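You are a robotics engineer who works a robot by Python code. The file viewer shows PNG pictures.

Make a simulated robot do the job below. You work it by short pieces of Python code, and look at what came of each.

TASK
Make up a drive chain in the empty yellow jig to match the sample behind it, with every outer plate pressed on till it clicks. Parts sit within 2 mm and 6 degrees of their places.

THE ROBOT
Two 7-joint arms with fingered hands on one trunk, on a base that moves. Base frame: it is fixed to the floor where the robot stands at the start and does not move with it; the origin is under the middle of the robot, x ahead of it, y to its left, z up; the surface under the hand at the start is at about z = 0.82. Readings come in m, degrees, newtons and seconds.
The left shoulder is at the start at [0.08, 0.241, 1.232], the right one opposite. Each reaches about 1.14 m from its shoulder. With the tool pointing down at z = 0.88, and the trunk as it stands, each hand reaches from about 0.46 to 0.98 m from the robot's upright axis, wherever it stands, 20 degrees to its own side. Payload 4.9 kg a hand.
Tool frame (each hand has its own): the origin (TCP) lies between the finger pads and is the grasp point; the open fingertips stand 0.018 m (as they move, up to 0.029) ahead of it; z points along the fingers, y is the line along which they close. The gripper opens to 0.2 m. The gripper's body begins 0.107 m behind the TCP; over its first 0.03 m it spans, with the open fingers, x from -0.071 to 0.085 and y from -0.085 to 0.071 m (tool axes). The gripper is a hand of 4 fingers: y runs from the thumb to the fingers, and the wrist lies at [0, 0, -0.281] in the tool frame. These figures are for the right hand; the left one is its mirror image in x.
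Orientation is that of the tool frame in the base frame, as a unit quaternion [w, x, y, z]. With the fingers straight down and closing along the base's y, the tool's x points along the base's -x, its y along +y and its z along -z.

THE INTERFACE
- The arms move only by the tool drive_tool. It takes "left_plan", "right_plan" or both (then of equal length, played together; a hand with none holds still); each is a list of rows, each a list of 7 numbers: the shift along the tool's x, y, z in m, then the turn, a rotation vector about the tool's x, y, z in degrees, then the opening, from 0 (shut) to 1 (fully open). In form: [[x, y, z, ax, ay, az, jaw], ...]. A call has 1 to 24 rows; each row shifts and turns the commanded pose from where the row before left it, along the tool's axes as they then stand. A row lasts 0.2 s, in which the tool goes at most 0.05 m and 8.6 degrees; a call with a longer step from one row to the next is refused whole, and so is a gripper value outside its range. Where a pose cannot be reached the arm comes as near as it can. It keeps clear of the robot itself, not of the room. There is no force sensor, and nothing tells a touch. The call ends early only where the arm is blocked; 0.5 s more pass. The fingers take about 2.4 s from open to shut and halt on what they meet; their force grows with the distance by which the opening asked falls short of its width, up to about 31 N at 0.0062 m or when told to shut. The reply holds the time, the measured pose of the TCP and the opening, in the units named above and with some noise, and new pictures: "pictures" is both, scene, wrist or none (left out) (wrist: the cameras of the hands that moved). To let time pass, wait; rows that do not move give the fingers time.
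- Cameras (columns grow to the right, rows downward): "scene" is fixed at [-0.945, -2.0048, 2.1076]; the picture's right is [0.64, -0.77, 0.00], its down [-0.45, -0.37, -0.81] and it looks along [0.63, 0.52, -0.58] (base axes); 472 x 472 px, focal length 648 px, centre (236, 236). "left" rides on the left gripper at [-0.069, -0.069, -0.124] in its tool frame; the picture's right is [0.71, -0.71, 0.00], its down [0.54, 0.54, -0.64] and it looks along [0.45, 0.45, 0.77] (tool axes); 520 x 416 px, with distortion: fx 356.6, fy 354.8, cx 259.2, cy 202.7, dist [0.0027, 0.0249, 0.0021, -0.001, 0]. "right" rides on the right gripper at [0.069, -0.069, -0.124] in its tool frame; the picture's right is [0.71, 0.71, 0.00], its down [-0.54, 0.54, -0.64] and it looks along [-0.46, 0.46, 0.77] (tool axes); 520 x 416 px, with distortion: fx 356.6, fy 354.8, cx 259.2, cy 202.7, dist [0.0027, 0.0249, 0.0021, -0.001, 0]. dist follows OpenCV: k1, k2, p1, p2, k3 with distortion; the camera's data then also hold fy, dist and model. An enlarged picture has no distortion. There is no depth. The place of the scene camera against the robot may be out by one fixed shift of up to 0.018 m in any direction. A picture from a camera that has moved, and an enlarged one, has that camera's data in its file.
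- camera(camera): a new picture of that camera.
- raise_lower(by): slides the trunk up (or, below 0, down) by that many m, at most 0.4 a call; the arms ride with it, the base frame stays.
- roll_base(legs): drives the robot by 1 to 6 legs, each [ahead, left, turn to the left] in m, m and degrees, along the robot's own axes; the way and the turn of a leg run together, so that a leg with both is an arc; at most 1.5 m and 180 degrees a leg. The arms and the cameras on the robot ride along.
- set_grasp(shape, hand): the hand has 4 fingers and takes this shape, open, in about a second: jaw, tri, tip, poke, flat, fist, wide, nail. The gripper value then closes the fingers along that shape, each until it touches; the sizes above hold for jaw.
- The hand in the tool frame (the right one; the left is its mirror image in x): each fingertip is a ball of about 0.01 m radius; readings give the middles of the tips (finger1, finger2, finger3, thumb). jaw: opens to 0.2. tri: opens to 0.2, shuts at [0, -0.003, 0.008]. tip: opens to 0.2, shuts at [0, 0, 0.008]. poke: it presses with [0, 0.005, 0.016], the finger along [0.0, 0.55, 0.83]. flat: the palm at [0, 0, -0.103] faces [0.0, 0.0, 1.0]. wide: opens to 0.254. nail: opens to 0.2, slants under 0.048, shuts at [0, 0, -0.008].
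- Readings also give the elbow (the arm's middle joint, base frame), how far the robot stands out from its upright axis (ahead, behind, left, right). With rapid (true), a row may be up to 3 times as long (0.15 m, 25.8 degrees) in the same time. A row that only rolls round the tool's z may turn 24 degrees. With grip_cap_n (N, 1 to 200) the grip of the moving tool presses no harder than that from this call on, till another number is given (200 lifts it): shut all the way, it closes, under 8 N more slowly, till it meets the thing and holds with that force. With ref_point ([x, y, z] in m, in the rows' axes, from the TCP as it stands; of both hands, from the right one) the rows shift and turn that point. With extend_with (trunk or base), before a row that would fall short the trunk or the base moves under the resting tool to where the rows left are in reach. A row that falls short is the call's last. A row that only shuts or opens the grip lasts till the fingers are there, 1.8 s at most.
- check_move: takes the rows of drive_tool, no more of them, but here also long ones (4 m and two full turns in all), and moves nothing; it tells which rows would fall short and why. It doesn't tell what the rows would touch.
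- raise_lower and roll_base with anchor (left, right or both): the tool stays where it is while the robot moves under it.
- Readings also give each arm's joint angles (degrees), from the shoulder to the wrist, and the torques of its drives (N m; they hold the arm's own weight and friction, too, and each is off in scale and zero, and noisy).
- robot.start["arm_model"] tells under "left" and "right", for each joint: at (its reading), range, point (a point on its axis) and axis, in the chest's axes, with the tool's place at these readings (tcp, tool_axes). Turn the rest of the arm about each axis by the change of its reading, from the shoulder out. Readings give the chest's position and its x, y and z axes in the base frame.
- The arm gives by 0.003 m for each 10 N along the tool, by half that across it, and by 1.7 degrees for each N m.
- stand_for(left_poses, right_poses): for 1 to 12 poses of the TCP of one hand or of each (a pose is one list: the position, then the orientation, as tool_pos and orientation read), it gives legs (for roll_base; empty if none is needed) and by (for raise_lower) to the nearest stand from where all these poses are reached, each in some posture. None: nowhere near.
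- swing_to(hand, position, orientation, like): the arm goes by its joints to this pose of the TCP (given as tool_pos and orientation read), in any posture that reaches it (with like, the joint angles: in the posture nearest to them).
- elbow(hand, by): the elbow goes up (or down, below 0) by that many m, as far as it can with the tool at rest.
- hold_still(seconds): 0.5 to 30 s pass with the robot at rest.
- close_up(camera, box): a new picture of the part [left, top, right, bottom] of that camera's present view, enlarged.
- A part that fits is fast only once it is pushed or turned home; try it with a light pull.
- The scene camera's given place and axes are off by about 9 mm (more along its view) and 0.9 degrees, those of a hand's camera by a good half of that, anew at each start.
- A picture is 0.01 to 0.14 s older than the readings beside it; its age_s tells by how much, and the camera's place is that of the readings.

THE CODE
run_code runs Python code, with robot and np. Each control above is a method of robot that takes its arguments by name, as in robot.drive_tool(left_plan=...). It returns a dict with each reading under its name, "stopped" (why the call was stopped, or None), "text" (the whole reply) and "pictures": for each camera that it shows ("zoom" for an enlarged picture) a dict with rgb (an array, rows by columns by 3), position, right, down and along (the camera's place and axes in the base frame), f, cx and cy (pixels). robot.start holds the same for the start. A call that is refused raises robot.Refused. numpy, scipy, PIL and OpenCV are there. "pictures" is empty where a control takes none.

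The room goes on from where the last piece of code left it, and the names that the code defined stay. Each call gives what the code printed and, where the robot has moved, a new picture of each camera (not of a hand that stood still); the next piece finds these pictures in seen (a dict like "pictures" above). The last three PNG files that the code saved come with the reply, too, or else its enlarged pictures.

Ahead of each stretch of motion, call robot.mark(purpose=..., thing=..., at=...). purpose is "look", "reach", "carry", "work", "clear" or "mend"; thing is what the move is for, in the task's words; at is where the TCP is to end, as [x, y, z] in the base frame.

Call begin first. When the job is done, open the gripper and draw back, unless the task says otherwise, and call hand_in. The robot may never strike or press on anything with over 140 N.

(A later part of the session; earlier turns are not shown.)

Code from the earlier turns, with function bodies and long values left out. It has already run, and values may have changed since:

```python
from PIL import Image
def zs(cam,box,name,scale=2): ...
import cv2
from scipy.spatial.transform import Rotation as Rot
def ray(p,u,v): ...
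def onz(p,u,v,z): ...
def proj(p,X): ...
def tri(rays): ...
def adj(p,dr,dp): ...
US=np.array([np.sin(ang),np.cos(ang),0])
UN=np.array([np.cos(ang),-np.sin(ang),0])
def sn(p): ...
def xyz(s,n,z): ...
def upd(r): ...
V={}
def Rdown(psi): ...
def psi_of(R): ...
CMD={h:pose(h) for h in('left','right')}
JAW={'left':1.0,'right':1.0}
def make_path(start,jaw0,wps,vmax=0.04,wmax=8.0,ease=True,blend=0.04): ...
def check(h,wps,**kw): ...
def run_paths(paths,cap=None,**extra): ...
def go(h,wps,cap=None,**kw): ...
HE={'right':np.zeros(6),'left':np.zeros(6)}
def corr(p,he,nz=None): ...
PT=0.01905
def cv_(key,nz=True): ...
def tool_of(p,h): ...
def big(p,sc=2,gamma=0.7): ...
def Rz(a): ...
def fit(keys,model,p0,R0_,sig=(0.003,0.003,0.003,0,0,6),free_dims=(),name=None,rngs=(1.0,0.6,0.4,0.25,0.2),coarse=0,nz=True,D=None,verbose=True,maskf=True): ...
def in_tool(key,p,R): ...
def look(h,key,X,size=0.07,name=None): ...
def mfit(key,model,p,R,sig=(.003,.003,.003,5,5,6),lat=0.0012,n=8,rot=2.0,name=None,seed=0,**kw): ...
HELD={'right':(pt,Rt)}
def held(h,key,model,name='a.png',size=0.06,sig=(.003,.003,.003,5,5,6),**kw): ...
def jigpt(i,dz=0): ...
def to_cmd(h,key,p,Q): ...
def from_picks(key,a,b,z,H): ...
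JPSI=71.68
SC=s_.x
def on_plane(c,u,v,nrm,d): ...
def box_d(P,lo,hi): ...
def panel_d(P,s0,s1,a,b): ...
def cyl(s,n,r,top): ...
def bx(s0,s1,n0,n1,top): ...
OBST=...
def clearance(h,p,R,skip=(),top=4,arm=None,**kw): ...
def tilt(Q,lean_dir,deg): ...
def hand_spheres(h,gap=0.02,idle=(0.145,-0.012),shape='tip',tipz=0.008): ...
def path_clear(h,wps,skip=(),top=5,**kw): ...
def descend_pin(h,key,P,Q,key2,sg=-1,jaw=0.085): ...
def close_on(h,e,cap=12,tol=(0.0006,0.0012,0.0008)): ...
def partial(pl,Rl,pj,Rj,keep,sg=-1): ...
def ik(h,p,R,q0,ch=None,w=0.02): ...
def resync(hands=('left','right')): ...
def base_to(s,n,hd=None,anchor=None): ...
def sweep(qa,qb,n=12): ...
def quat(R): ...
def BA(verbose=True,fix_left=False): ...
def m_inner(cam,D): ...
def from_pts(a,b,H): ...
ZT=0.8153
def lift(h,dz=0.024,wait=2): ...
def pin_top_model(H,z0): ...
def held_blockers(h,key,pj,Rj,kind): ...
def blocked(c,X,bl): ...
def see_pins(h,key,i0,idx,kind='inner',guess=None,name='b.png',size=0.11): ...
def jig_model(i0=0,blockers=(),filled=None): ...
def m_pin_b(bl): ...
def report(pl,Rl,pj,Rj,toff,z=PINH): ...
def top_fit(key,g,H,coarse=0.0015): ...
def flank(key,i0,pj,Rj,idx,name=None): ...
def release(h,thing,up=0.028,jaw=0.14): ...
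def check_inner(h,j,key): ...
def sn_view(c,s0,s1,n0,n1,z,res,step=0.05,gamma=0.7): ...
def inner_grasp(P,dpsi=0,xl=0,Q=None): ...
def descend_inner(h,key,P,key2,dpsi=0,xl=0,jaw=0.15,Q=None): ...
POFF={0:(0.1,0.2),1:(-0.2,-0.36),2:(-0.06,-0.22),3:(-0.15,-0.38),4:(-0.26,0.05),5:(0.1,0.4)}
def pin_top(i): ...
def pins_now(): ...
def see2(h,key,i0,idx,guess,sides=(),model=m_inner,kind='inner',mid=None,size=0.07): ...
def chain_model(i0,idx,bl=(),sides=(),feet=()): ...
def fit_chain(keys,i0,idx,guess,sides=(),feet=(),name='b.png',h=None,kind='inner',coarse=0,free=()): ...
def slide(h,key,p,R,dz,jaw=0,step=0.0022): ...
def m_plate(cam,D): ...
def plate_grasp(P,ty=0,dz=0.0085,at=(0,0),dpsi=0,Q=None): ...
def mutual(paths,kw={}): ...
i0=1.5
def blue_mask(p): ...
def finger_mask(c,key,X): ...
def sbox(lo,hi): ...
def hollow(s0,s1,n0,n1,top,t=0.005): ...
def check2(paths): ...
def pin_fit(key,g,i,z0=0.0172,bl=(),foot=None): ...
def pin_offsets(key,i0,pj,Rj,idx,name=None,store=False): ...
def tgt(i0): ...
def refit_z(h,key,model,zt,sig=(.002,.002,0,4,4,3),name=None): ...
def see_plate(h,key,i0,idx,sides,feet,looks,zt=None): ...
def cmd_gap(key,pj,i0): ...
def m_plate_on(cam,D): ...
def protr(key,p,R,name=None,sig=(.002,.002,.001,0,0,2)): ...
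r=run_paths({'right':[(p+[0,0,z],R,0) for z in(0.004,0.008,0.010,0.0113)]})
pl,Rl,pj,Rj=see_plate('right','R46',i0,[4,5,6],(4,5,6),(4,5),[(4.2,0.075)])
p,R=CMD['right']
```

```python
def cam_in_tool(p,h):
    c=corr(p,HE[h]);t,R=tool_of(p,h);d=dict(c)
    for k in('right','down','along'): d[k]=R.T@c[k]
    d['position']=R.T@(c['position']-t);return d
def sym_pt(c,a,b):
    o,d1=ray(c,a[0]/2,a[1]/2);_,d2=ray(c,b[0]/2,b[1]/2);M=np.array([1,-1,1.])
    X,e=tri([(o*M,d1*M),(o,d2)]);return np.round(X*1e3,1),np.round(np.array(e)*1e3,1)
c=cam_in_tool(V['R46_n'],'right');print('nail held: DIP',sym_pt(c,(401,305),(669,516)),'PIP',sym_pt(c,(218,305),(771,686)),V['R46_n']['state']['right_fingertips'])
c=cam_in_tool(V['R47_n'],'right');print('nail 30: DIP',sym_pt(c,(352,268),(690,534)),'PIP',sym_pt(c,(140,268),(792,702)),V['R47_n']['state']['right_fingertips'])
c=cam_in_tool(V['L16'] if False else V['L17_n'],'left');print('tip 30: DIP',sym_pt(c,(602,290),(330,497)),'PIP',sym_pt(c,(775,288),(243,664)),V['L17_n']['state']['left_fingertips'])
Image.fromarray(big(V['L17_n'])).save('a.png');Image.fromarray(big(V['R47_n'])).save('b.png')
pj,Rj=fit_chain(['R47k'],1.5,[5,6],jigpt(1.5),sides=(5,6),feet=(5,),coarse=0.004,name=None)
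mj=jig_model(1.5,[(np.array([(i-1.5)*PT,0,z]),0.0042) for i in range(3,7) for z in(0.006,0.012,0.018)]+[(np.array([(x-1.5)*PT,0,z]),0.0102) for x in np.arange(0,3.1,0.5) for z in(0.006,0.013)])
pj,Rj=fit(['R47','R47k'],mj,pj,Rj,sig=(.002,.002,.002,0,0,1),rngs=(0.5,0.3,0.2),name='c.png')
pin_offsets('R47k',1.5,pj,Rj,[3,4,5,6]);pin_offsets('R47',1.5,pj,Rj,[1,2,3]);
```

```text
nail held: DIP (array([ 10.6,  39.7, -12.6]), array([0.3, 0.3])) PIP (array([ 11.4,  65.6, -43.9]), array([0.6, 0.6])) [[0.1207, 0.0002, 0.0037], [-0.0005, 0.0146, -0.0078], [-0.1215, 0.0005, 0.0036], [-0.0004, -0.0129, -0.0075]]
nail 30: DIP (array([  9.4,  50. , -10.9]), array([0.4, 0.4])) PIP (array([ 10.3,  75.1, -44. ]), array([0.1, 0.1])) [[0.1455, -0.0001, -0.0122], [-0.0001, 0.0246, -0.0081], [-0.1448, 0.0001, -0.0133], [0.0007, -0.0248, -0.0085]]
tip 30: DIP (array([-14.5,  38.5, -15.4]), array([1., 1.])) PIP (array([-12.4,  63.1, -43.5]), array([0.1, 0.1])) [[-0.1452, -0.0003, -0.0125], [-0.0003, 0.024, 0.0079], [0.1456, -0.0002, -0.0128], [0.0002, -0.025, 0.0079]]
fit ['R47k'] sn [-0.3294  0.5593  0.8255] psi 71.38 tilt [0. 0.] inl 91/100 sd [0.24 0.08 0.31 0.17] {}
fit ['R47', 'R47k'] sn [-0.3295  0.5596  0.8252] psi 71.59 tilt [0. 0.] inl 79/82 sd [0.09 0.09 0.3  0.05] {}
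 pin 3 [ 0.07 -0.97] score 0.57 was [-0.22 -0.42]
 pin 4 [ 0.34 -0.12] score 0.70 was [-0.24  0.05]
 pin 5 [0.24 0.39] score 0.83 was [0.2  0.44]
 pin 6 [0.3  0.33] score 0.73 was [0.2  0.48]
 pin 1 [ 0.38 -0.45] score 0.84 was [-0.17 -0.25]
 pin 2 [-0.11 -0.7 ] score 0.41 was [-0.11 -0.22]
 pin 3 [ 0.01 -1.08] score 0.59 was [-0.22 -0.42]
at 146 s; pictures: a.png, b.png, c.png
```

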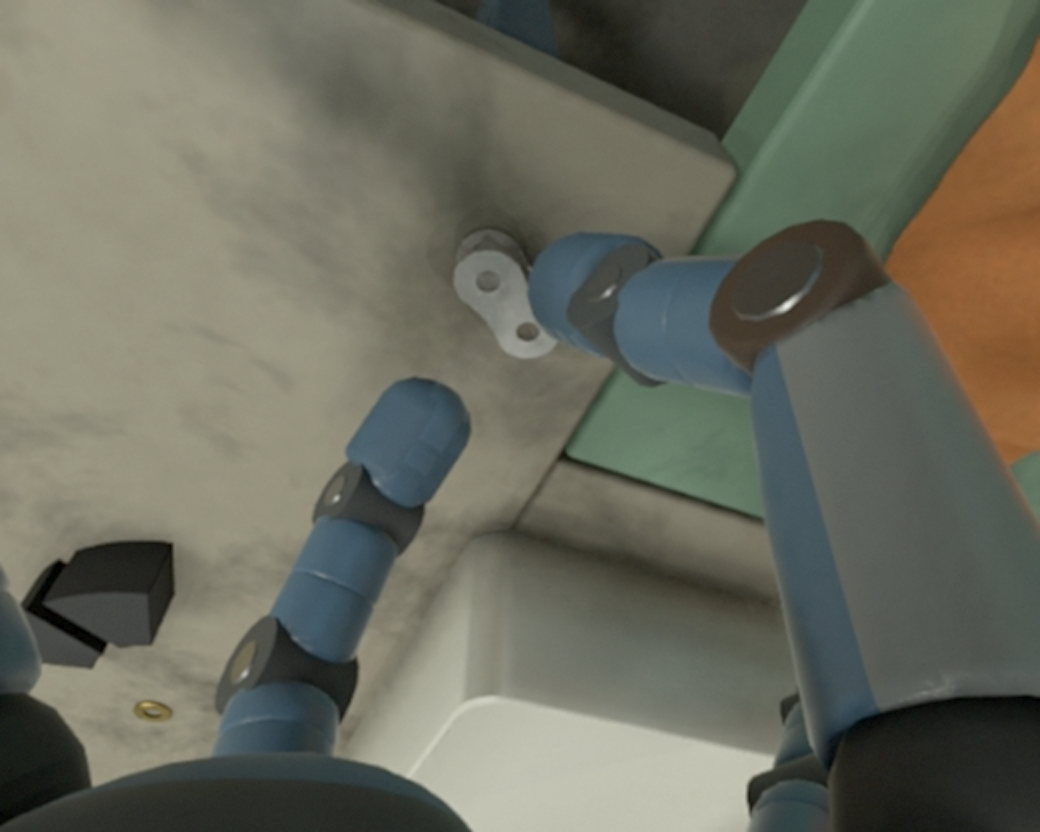

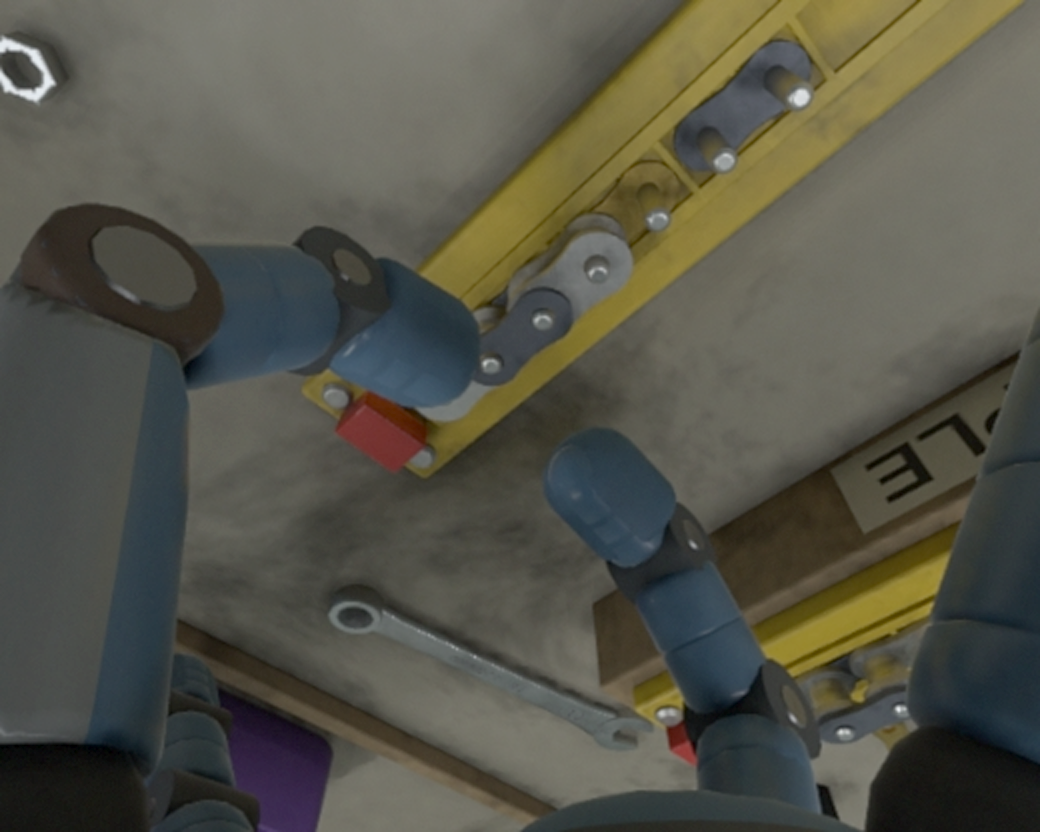

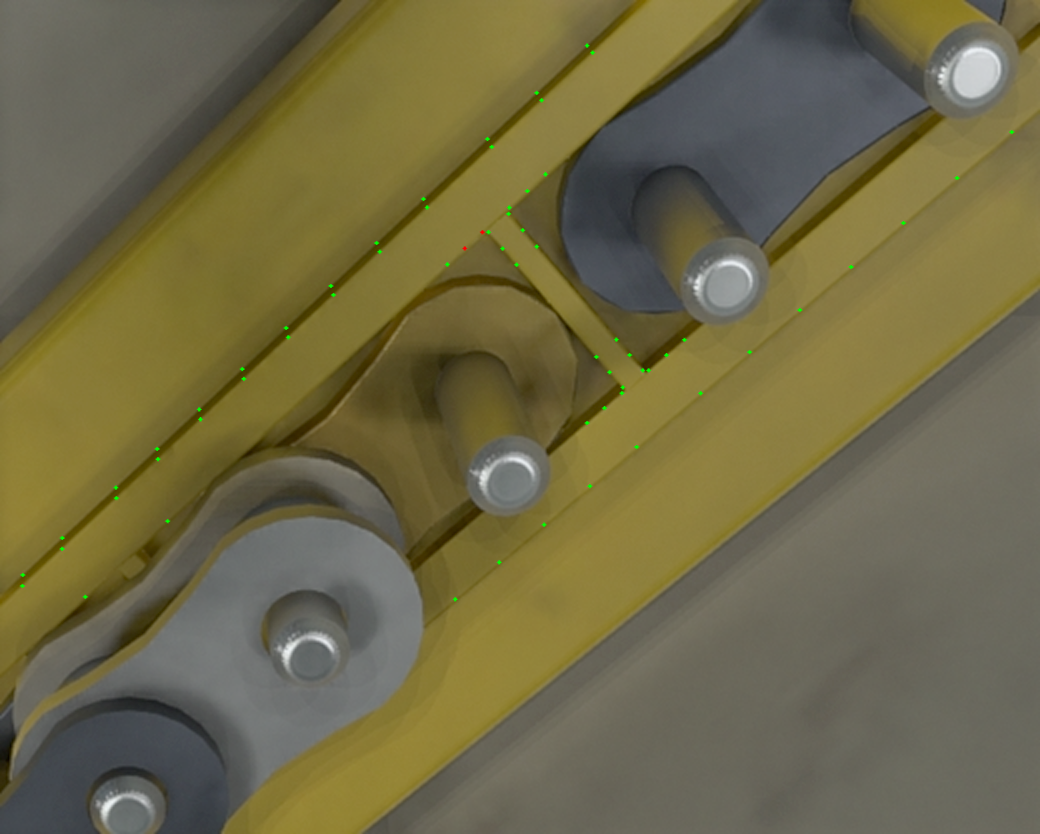

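```python
POFF.update({1:(0.35,-0.45),2:(0.3,-0.6),3:(0.2,-0.7),4:(0.33,-0.12),5:(0.24,0.39),6:(0.28,0.36)})
look('left','L26',from_pts('I3a','I3b',0.0144)[0]+UN*0.01,0.11,'b.png')
I3=mfit('L26',m_inner,*from_pts('I3b','I3a',0.0144),sig=(.003,.003,.001,0,0,4),coarse=0.005,name='a.png')
look('left','L26k',xyz(-0.15,0.8,ZT),0.07)
O1=mfit('L26k',m_plate,xyz(-0.15,0.8,ZT),Rz(JPSI),sig=(.003,.003,.001,0,0,4),coarse=0.005)
c=cv_('L26_n') if False else corr(V['L26_n'],HE['left'])
im=sn_view(c,ZT,-0.3,0.16,0.74,0.98,0.00045,step=0.02);Image.fromarray(im).save('c.png')
```

```text
score 0.89 fit ['L26'] sn [-0.0648  0.8971  0.8161] psi -26.28 tilt [0. 0.] inl 171/179 sd [0.21 0.09 0.3  0.14] {}
score 0.90 fit ['L26k'] sn [-0.1501  0.799   0.8171] psi 72.69 tilt [0. 0.] inl 147/150 sd [0.06 0.13 0.27 0.1 ] {}
Traceback (most recent call last):
  File "code129", line 8, in <module>
    im=sn_view(c,ZT,-0.3,0.16,0.74,0.98,0.00045,step=0.02);Image.fromarray(im).save('c.png')
  File "code77", line 12, in sn_view
    im=cv2.remap(c['rgb'],uv[...,0]-.5,uv[...,1]-.5,cv2.INTER_CUBIC);im=np.ascontiguousarray((255*(im/255.)**gamma).astype(np.uint8))
cv2.error: OpenCV(4.12.0) /io/opencv/modules/imgproc/src/imgwarp.cpp:1703: error: (-215:Assertion failed) !_map1.empty() in function 'remap'
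at 146 s; pictures: b.png, a.png
```

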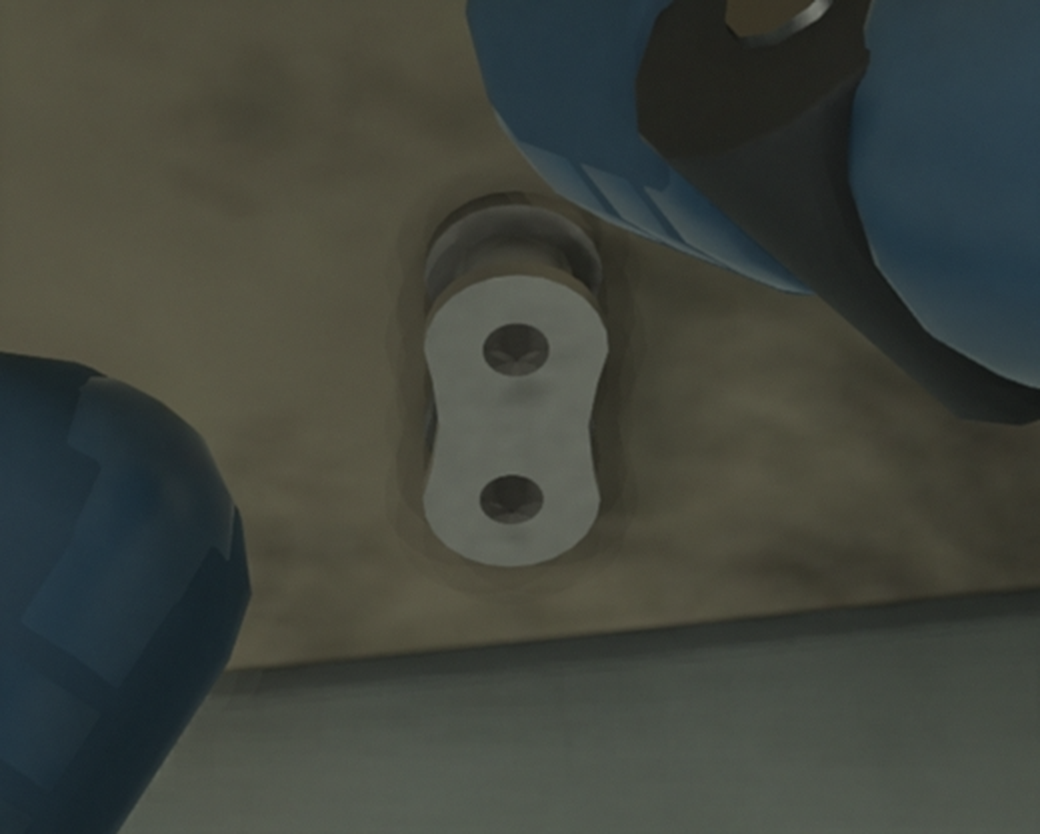

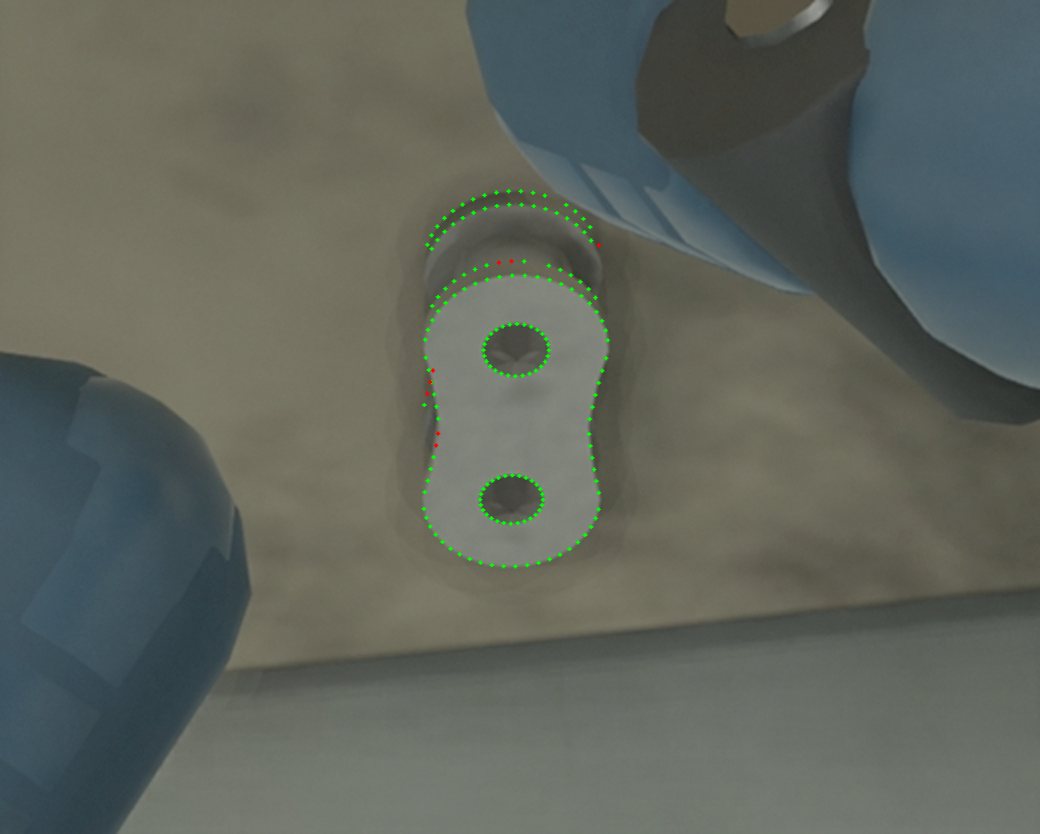

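```python
c=cv_('L26')
for uv in[(240,668),(1035,588)]: print(sn(onz(c,uv[0]/2,uv[1]/2,I3[0][2])))
cL=corr(V['L26_n'],HE['left'])
V['S_w']=zs('scene',[150,70,270,190],'b.png');cS=adj(V['S_w'],SC[:3],SC[3:6])
def wall_view(c,n,s0=-0.35,s1=0.1,z0=0.78,z1=1.0,res=0.0006):
    S_,Z_=np.meshgrid(np.arange(s1,s0,-res),np.arange(z1,z0,-res));P=S_.reshape(-1,1)*US+n*UN+Z_.reshape(-1,1)*[0,0,1]
    uv=proj(c,P).astype(np.float32).reshape(*S_.shape,2);return cv2.remap(c['rgb'],uv[...,0]-.5,uv[...,1]-.5,cv2.INTER_CUBIC)
im=np.vstack([wall_view(cL,0.944),wall_view(cS,0.944)]);Image.fromarray((255*(im/255.)**0.7).astype(np.uint8)).save('a.png')
Image.fromarray(big(cL)).save('c.png')
```

```text
[-0.10029564  0.93886271  0.81608525]
[-0.01116876  0.93888022  0.81608525]
at 146 s; pictures: b.png, a.png, c.png
```

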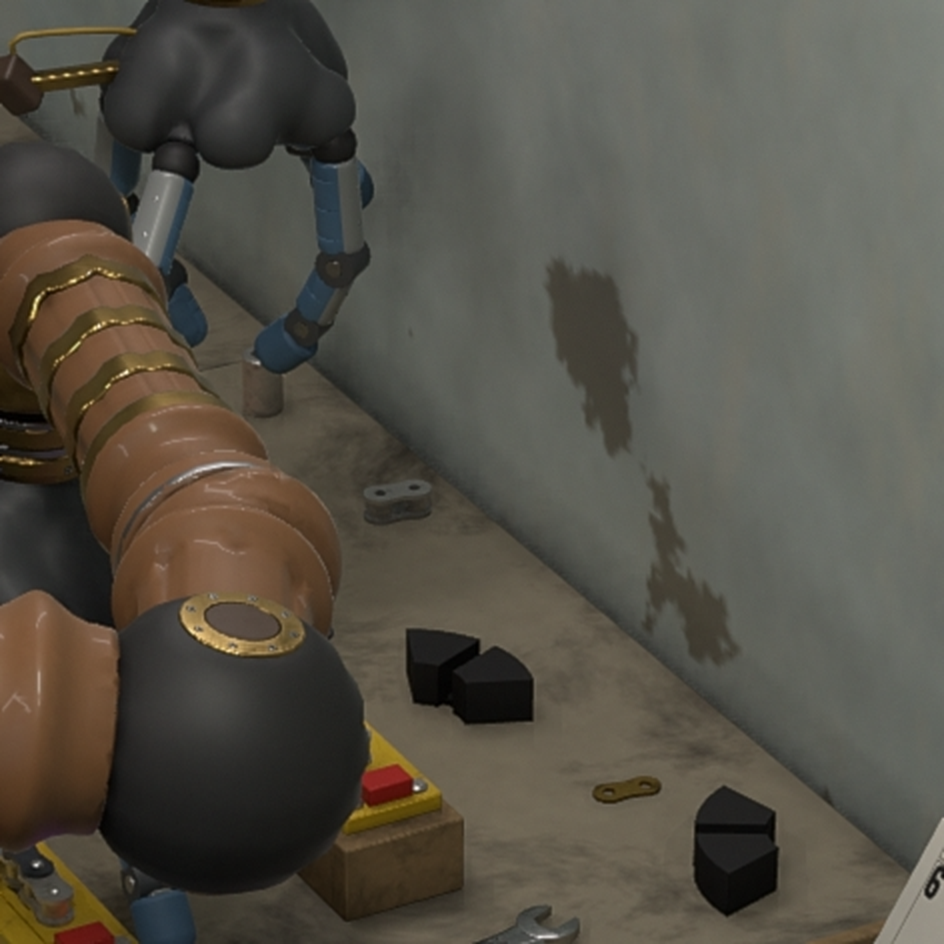

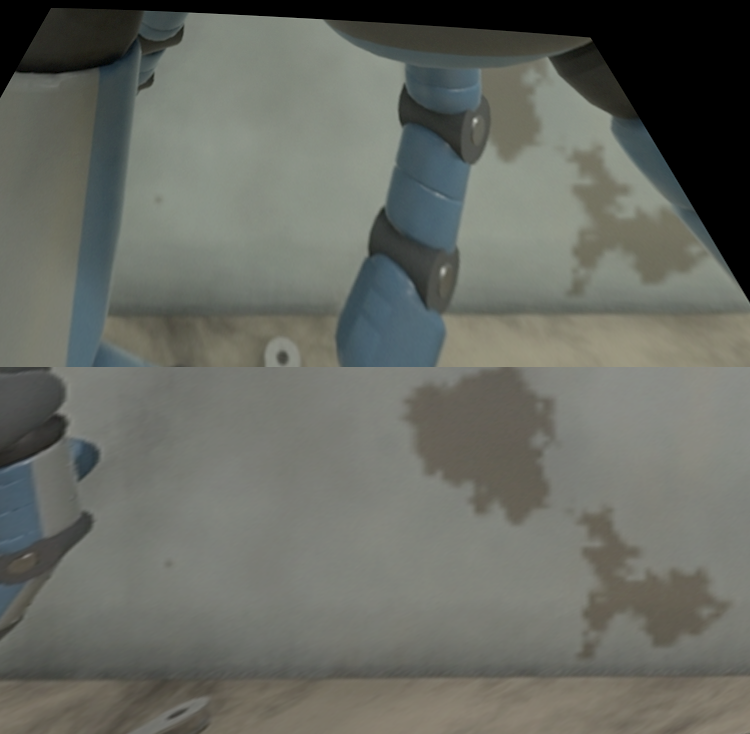

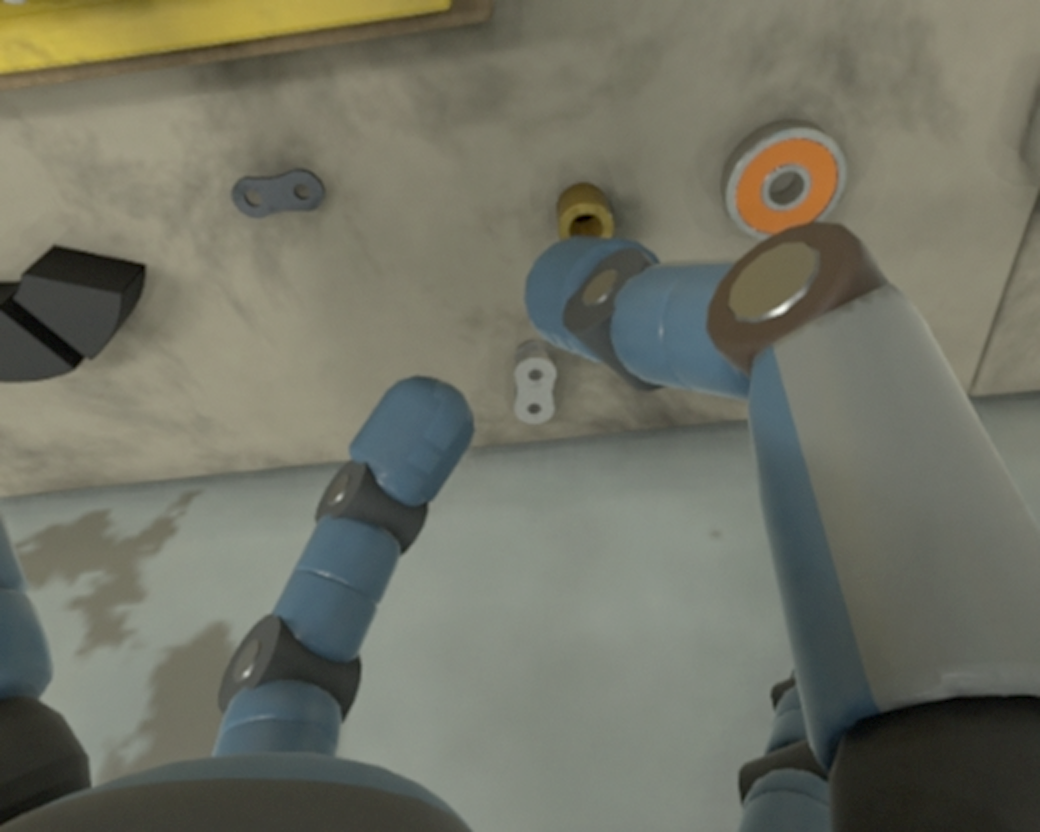

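```python
OBST['wall']=lambda P:0.947-P[:,1]
def hand_spheres(h,gap=0.02,idle=(0.145,-0.012),shape='tip',tipz=None):
    S=[];sx=1 if h=='right' else -1
    def chain(pts,rs,ax,sg):
        for (a,b),(ra,rb) in zip(zip(pts[:-1],pts[1:]),zip(rs[:-1],rs[1:])):
            for u in np.linspace(0,1,5):
                q=np.array(a)*(1-u)+np.array(b)*u;v=np.zeros(3);v[ax]=sg*q[0];v[2]=q[1];S.append((v,ra*(1-u)+rb*u))
    d=gap/2+0.01;pip=np.interp(d,[0.01,0.0245,0.04,0.11],[0.048,0.063,0.074,0.108])
    if shape=='nail' and gap<0.05: act=[(d,-0.007),(d+0.0255,-0.012),(np.interp(d,[0.014,0.0245,0.035],[0.0656,0.075,0.082]),-0.044),(0.05,-0.118)]
    else: act=[(d,0.0115),(d+np.interp(d,[0.03,0.11],[0.014,0.004]),-0.0154),(pip,-0.0435),(0.05,-0.118)]
    rs=[0.0122,0.0145,0.017 if shape=='jaw' else 0.014,0.017]
    for sg in(1,-1):
        chain(act,rs,1,sg)
        if shape=='jaw': chain(act,rs,0,sg)
        else: chain([(idle[0],idle[1]+0.003),(idle[0]-0.015,idle[1]-0.02),(0.05+(idle[0]-0.05)*0.58,-0.062),(0.05,-0.118)],rs,0,sg)
    for ax in(0,1):
        for sg in(1,-1):
            v=np.zeros(3);v[ax]=sg*0.04;v[2]=-0.138;S.append((v,0.031))
    S+=[(np.array([0,0,z]),r) for z,r in[(-0.145,0.048),(-0.18,0.045),(-0.22,0.045),(-0.281,0.06)]]
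    S+=[(np.array([sx*0.072,-0.072,-0.128]),0.018),(np.array([sx*0.05,-0.05,-0.135]),0.012),(np.array([sx*0.065,-0.065,-0.155]),0.008)]
    return np.array([s[0] for s in S]),np.array([s[1] for s in S])
def cage_pose(P,off=0,lean=0,dpsi=45,zlow=0.0255,d=0.031):
    """four fingers on the diagonals of the link; off: hand axis along the link's x; lean: wrist toward the link's -x"""
    Q=Rdown(psi_of(P[1])+dpsi);Q=Rot.from_rotvec(-P[1][:,1]*np.radians(lean)).as_matrix()@Q
    mid=P[0]+P[1]@[off,0,0]+[0,0,zlow-0.0115+0.707*d*abs(np.sin(np.radians(lean)))]
    return mid-Q@(np.array([0.0004,0.001,0.0115])),Q
for off,lean in[(-0.019,4),(-0.019,6),(-0.017,6)]:
    gp,gQ=cage_pose(I3,off,lean);print(off,lean,np.round(sn(gp),4),np.round(sn(gQ[:,2]),3),psi_of(gQ),clearance('left',gp,gQ,gap=0.042,shape='jaw',top=5))
gp,gQ=cage_pose(I3,-0.019,5)
print(check('left',[(gp+[0,0,0.04]-UN*0.004,gQ,0.21),(gp,gQ,0.21)]))
```

```text
-0.019 4 [-0.0614  0.8766  0.843 ] [-0.01   0.069 -0.998] 18.78747456465944 table 3 wall 3 bush 10 bear 40 sample 59
-0.019 6 [-0.0614  0.8762  0.8437] [-0.014  0.104 -0.995] 18.874971458659502 table 2 wall 5 bush 9 bear 40 sample 57
-0.017 6 [-0.0617  0.8782  0.8437] [-0.014  0.104 -0.995] 18.874971458659502 table 2 wall 3 bush 11 bear 40 sample 59
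every row is in reach
left fingertips at the last pose, as now bent (base frame): [[0.674, -0.38, 0.848], [0.822, -0.355, 0.838], [0.948, -0.286, 0.864], [0.806, -0.311, 0.835]]
at 146 s; pictures: scene
```

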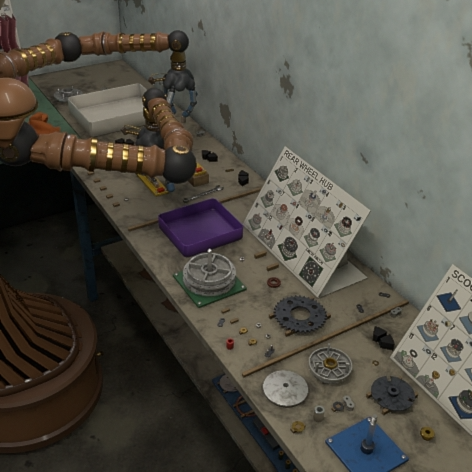

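```python
gp,gQ=cage_pose(I3,-0.019,4,51,d=0.0315);print(np.round(sn(gp),4),clearance('left',gp,gQ,gap=0.043,shape='jaw',top=5))
tp,tQ=to_cmd('left','L26',gp+[0,0,0.028]-UN*0.006,gQ)
wps=[(tp+[0,0,0.055]-UN*0.05,tQ,0.45),(tp+[0,0,0.025]-UN*0.018,tQ,0.215),(tp,tQ,0.215,0.012)]
JAW['left']=1.0;print(path_clear('left',wps,shape='jaw'))
robot.mark(purpose='reach',thing='inner link by the wall',at=list(gp))
r=upd(robot.set_grasp(shape='jaw',hand='left'));print(r['left_fingertips'])
```

```text
[-0.0615  0.8765  0.843 ] table 2 bush 6 wall 7 bear 42 sample 63
14 rows; wall 14 bush 14 sample chain 29 sample 41 bear 55
[[-0.1112, 0.0003, 0.0079], [-0.0014, 0.1085, 0.0087], [0.112, 0.0003, 0.0065], [-0.0004, -0.1079, 0.0093]]
at 147 s; pictures: scene, left
```

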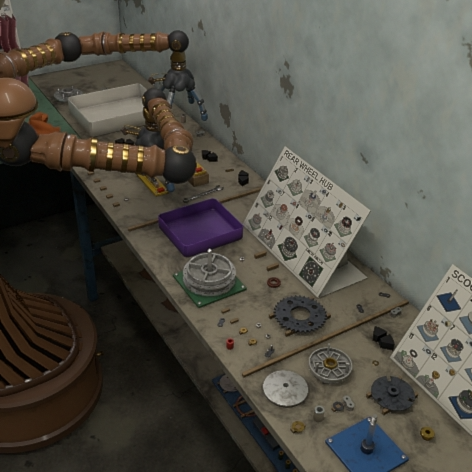

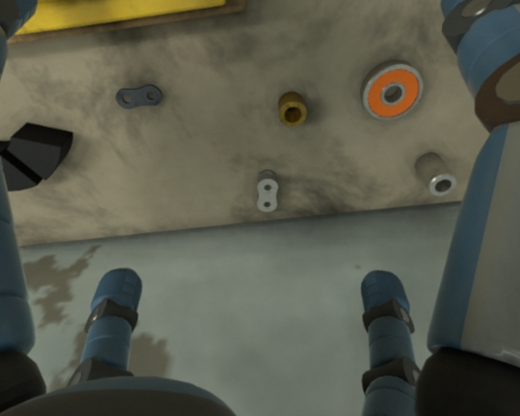

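```python
wl=[(tp+[0,0,0.06]-UN*0.06,tQ,0.4),(tp+[0,0,0.035]-UN*0.035,tQ,0.215),(tp,tQ,0.215,0.01)]
p,R=CMD['right']
wr=[(xyz(-0.335,0.585,0.925),Rdown(72),0.15,0.02),(xyz(-0.36,0.70,0.95),Rdown(74),0.15,0.03),(xyz(-0.375,0.80,0.945),Rdown(76),0.15,0.03)]
paths={'left':make_path(CMD['left'],1.0,wl),'right':make_path(CMD['right'],0.15,wr)}
print(path_clear('left',wl,shape='jaw'));print(path_clear('right',wr,shape='nail'));print(mutual(paths,{'left':dict(shape='jaw'),'right':dict(shape='nail')}));print(check2(paths))
print(clearance('right',*wr[-1][:2],gap=0.2,shape='jaw'))
```

```text
16 rows; wall 14 bush 14 sample chain 30 sample 43 bear 55
12 rows; jig pins 35 jig 49 sample chain 51 wall 58 sample 61
0.0830941671931834
every row is in reach
left fingertips at the last pose, as now bent (base frame): [[0.707, -0.378, 0.856], [0.852, -0.432, 0.867], [0.907, -0.287, 0.866], [0.762, -0.232, 0.855]]
right fingertips at the last pose, as now bent (base frame): [[0.676, -0.466, 0.957], [0.665, -0.613, 0.953], [0.606, -0.748, 0.958], [0.617, -0.601, 0.953]]
wall 19 sample chain 38 sample 55 rubber1 85
at 147 s; pictures: scene, left
```

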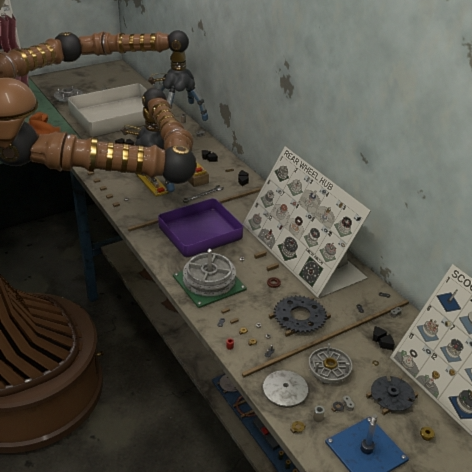

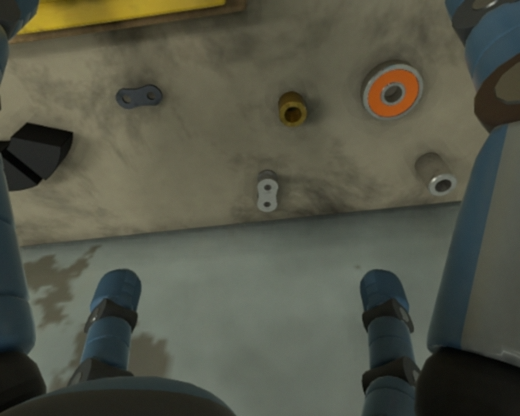

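```python
wr=[(xyz(-0.335,0.585,0.925),Rdown(74),0.15,0.02),(xyz(-0.36,0.70,0.95),Rdown(90),0.15,0.03),(xyz(-0.37,0.81,0.94),Rdown(105.7),0.15,0.03)]
paths={'left':make_path(CMD['left'],1.0,wl),'right':make_path(CMD['right'],0.15,wr)}
print(path_clear('right',wr,shape='nail'),'|',clearance('right',*wr[-1][:2],gap=0.2,shape='jaw'),mutual(paths,{'left':dict(shape='jaw'),'right':dict(shape='nail')}))
r=run_paths(paths);print(r['left_fingertips'])
look('left','L27',I3[0]+[0,0,0.008],0.08)
I3=mfit('L27',m_inner,*I3,sig=(.003,.003,.002,0,0,3),name='a.png',coarse=0.003)
look('right','R48',xyz(-0.365,0.86,ZT),0.09,'b.png')
```

```text
12 rows; jig pins 35 wall 44 jig 49 sample chain 51 sample 61 | wall 28 sample chain 35 sample 50 rubber2 76 0.11110555348190496
left t 151.1 sn [-0.0625  0.8713  0.8683] err mm [ 1.7 -0.4  0.2] deg [-0.05  0.27 -0.06] gap 0.0442 j [27.4, 80.6, -83.8, 56.2, 77.3, -85.8, -19.0]
right t 151.1 sn [-0.37    0.8101  0.9414] err mm [ 0.1 -0.1  1.4] deg [ 0.    0.   -0.17] gap 0.0297 j [17.4, 87.1, -86.0, 64.3, 85.4, -92.1, 12.8]
[[-0.0308, 0.0003, 0.0071], [0.0006, 0.0298, 0.0074], [0.03, 0.0006, 0.0077], [-0.0002, -0.0323, 0.0079]]
score 0.86 fit ['L27'] sn [-0.0651  0.8968  0.8157] psi -26.31 tilt [0. 0.] inl 170/175 sd [0.12 0.05 0.16 0.13] {}
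at 151 s; pictures: scene, right, left, a.png, b.png
```

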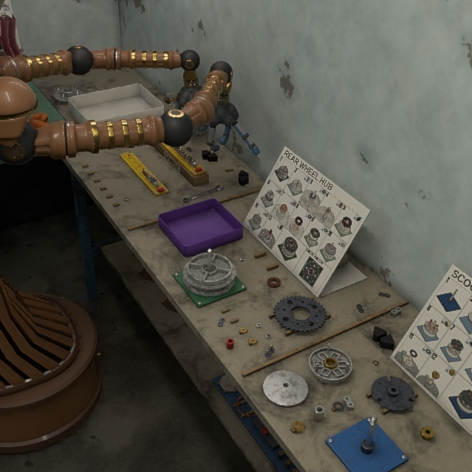

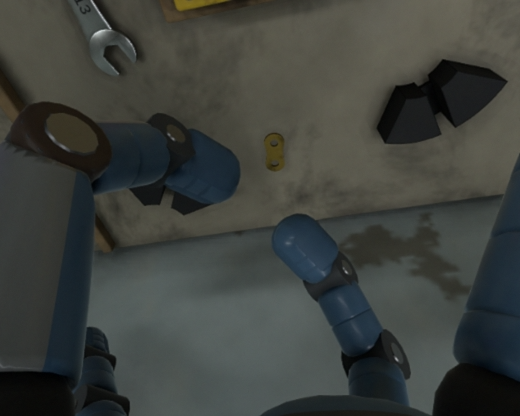

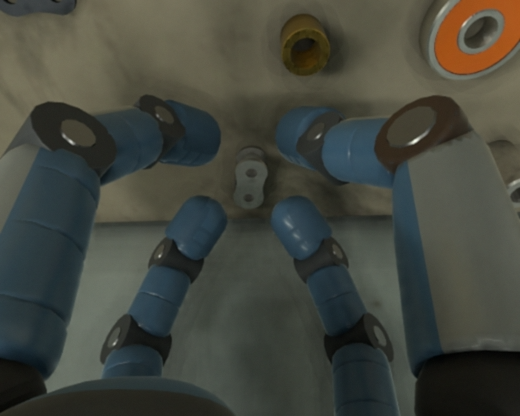

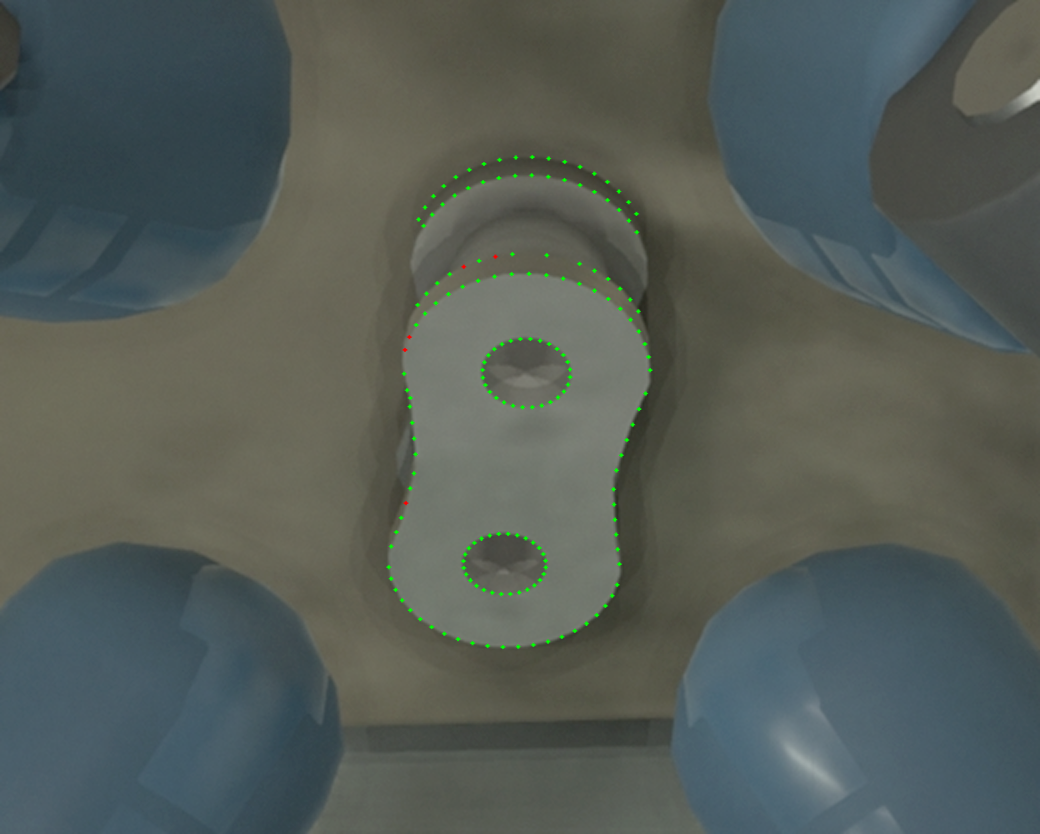

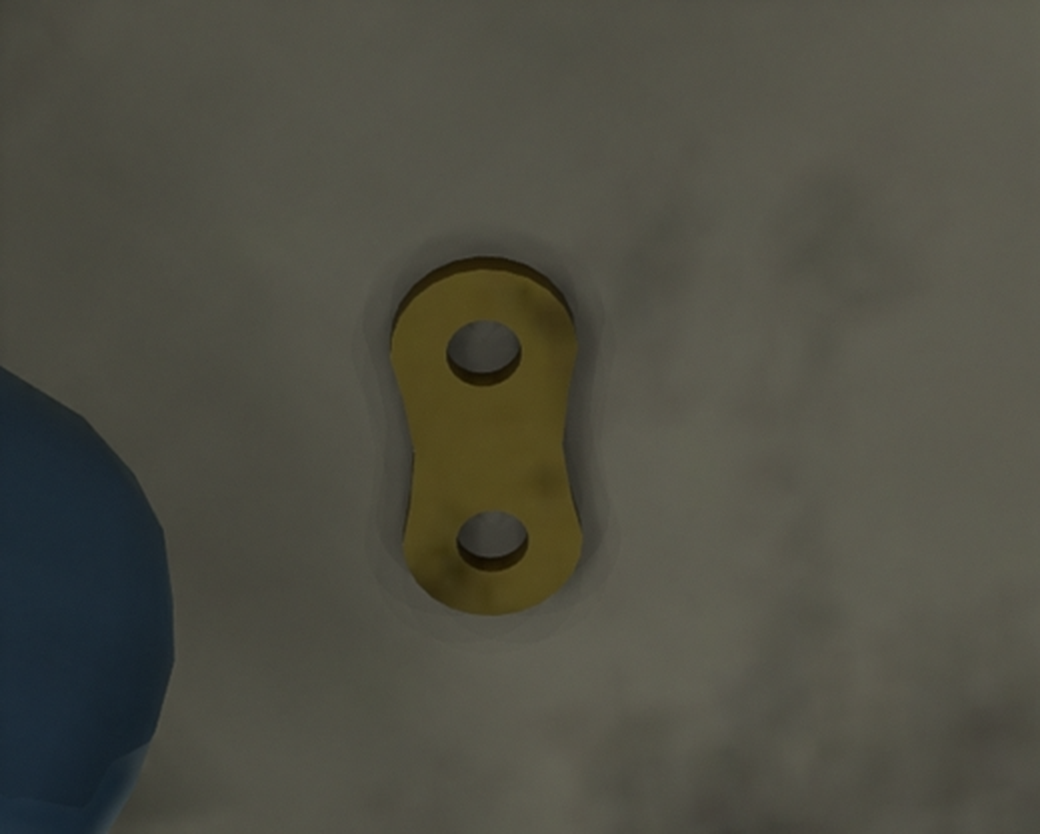

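```python
O2=mfit('R48',m_plate,*from_picks('R48',(484,353),(492,541),ZT,0.0024),sig=(.003,.003,.001,0,0,3))
gp,gQ=cage_pose(I3,-0.0185,3,51,zlow=0.0245,d=0.031);print(np.round(sn(gp),4),clearance('left',gp,gQ,gap=0.043,shape='jaw',top=5))
tp,tQ=to_cmd('left','L27',gp,gQ)
r=go('left',[(tp+[0,0,0.016]-UN*0.001,tQ,0.215,0.007),(tp,tQ,0.215,0.006)]);print(r['left_fingertips'],r['left_joint torques'])
look('left','L28',I3[0]+[0,0,0.008],0.08)
I3=mfit('L28',m_inner,*I3,sig=(.003,.003,.002,0,0,3),name='a.png',coarse=0.003)
def diag(key,P):
    pt,Rt=in_tool(key,*P);print('in tool',np.round(pt*1e3,2),'hand axis in link axes',np.round(Rt.T@(np.array([0.0004,0.001,0.0115])-pt)*1e3,2),'yaw %.1f'%np.degrees(np.arctan2(Rt[1,0],Rt[0,0])),'up',np.round(Rt[:,2],3));return pt,Rt
HELD['left']=diag('L28',I3)
```

```text
pitch 0.0191056641470345
score 0.95 fit ['R48'] sn [-0.3682  0.8599  0.8165] psi -25.65 tilt [0. 0.] inl 140/141 sd [0.18 0.08 0.32 0.13] {}
[-0.062   0.8769  0.8413] table 1 wall 6 bush 6 bear 41 sample 64
left t 152.7 sn [-0.0627  0.8783  0.8407] err mm [ 1.7 -0.7  1. ] deg [-0.14 -0.04 -0.05] gap 0.044 j [25.0, 80.0, -85.8, 51.2, 78.4, -83.7, -20.9]
[[-0.0308, 0.0003, 0.0071], [-0.0002, 0.0301, 0.0076], [0.0309, 0.0004, 0.0082], [-0.0005, -0.0309, 0.0078]] [-1.18, 37.59, 12.75, 3.39, -0.05, 0.28, -0.11]
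score 0.85 fit ['L28'] sn [-0.0657  0.8962  0.8153] psi -26.29 tilt [0. 0.] inl 167/170 sd [0.11 0.05 0.13 0.13] {}
in tool [11.88 14.71 26.46] hand axis in link axes [-18.65  -0.3   13.98] yaw 51.0 up [ 0.035  0.041 -0.999]
at 153 s; pictures: scene, left, a.png
```

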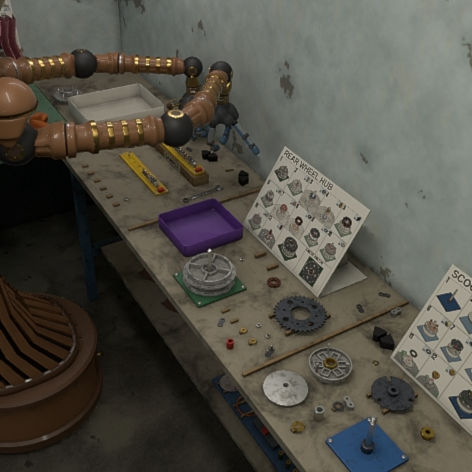

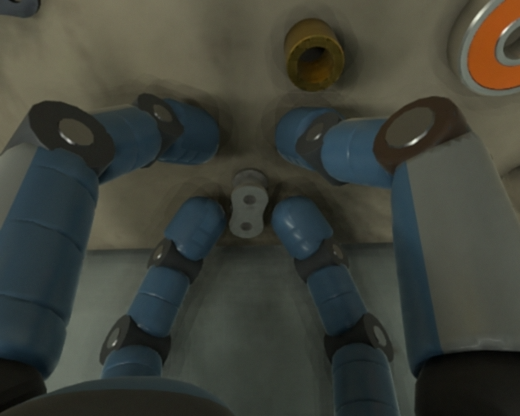

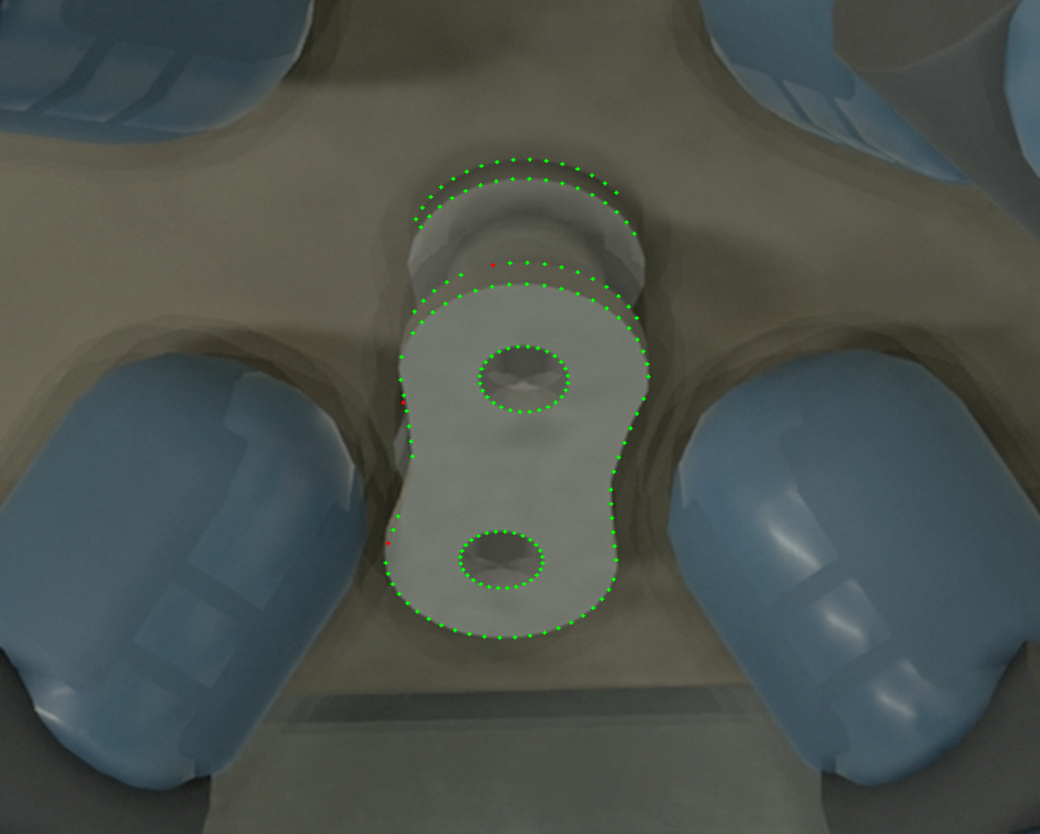

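```python
p,R=CMD['left']
r=run_paths({'left':[(p,R,0)]*5},cap=3);print(r['left_fingertips'],r['left_joint torques'])
pl,Rl=held('left','L29',m_inner,size=0.07,coarse=0.004);diag('L29',(pl,Rl));
```

```text
left t 154.8 sn [-0.0625  0.8779  0.8404] err mm [ 1.4 -0.4  0.7] deg [-0.05  0.1  -0.19] gap 0.0102 j [25.0, 80.0, -85.8, 51.1, 78.4, -83.7, -21.0]
[[-0.0107, 0.0019, 0.008], [-0.0003, 0.0252, 0.008], [0.025, -0.0015, 0.0083], [-0.0001, -0.0097, 0.0076]] [-1.08, 38.27, 12.71, 3.39, -0.12, 0.32, -0.1]
score 0.65 fit ['L29'] sn [-0.0654  0.8943  0.816 ] psi -21.66 tilt [-0.5 -0. ] inl 89/105 sd [0.71 0.32 0.7  0.52 0.4  0.18] {}
in tool mm [10.82 13.64 25.3 ] yaw 46.3 up [ 0.041  0.046 -0.998] pin a top [5.13 7.75 3.44]
in tool [10.82 13.64 25.3 ] hand axis in link axes [-17.16   1.23  12.76] yaw 46.3 up [ 0.041  0.046 -0.998]
at 155 s; pictures: scene, left, a.png
```

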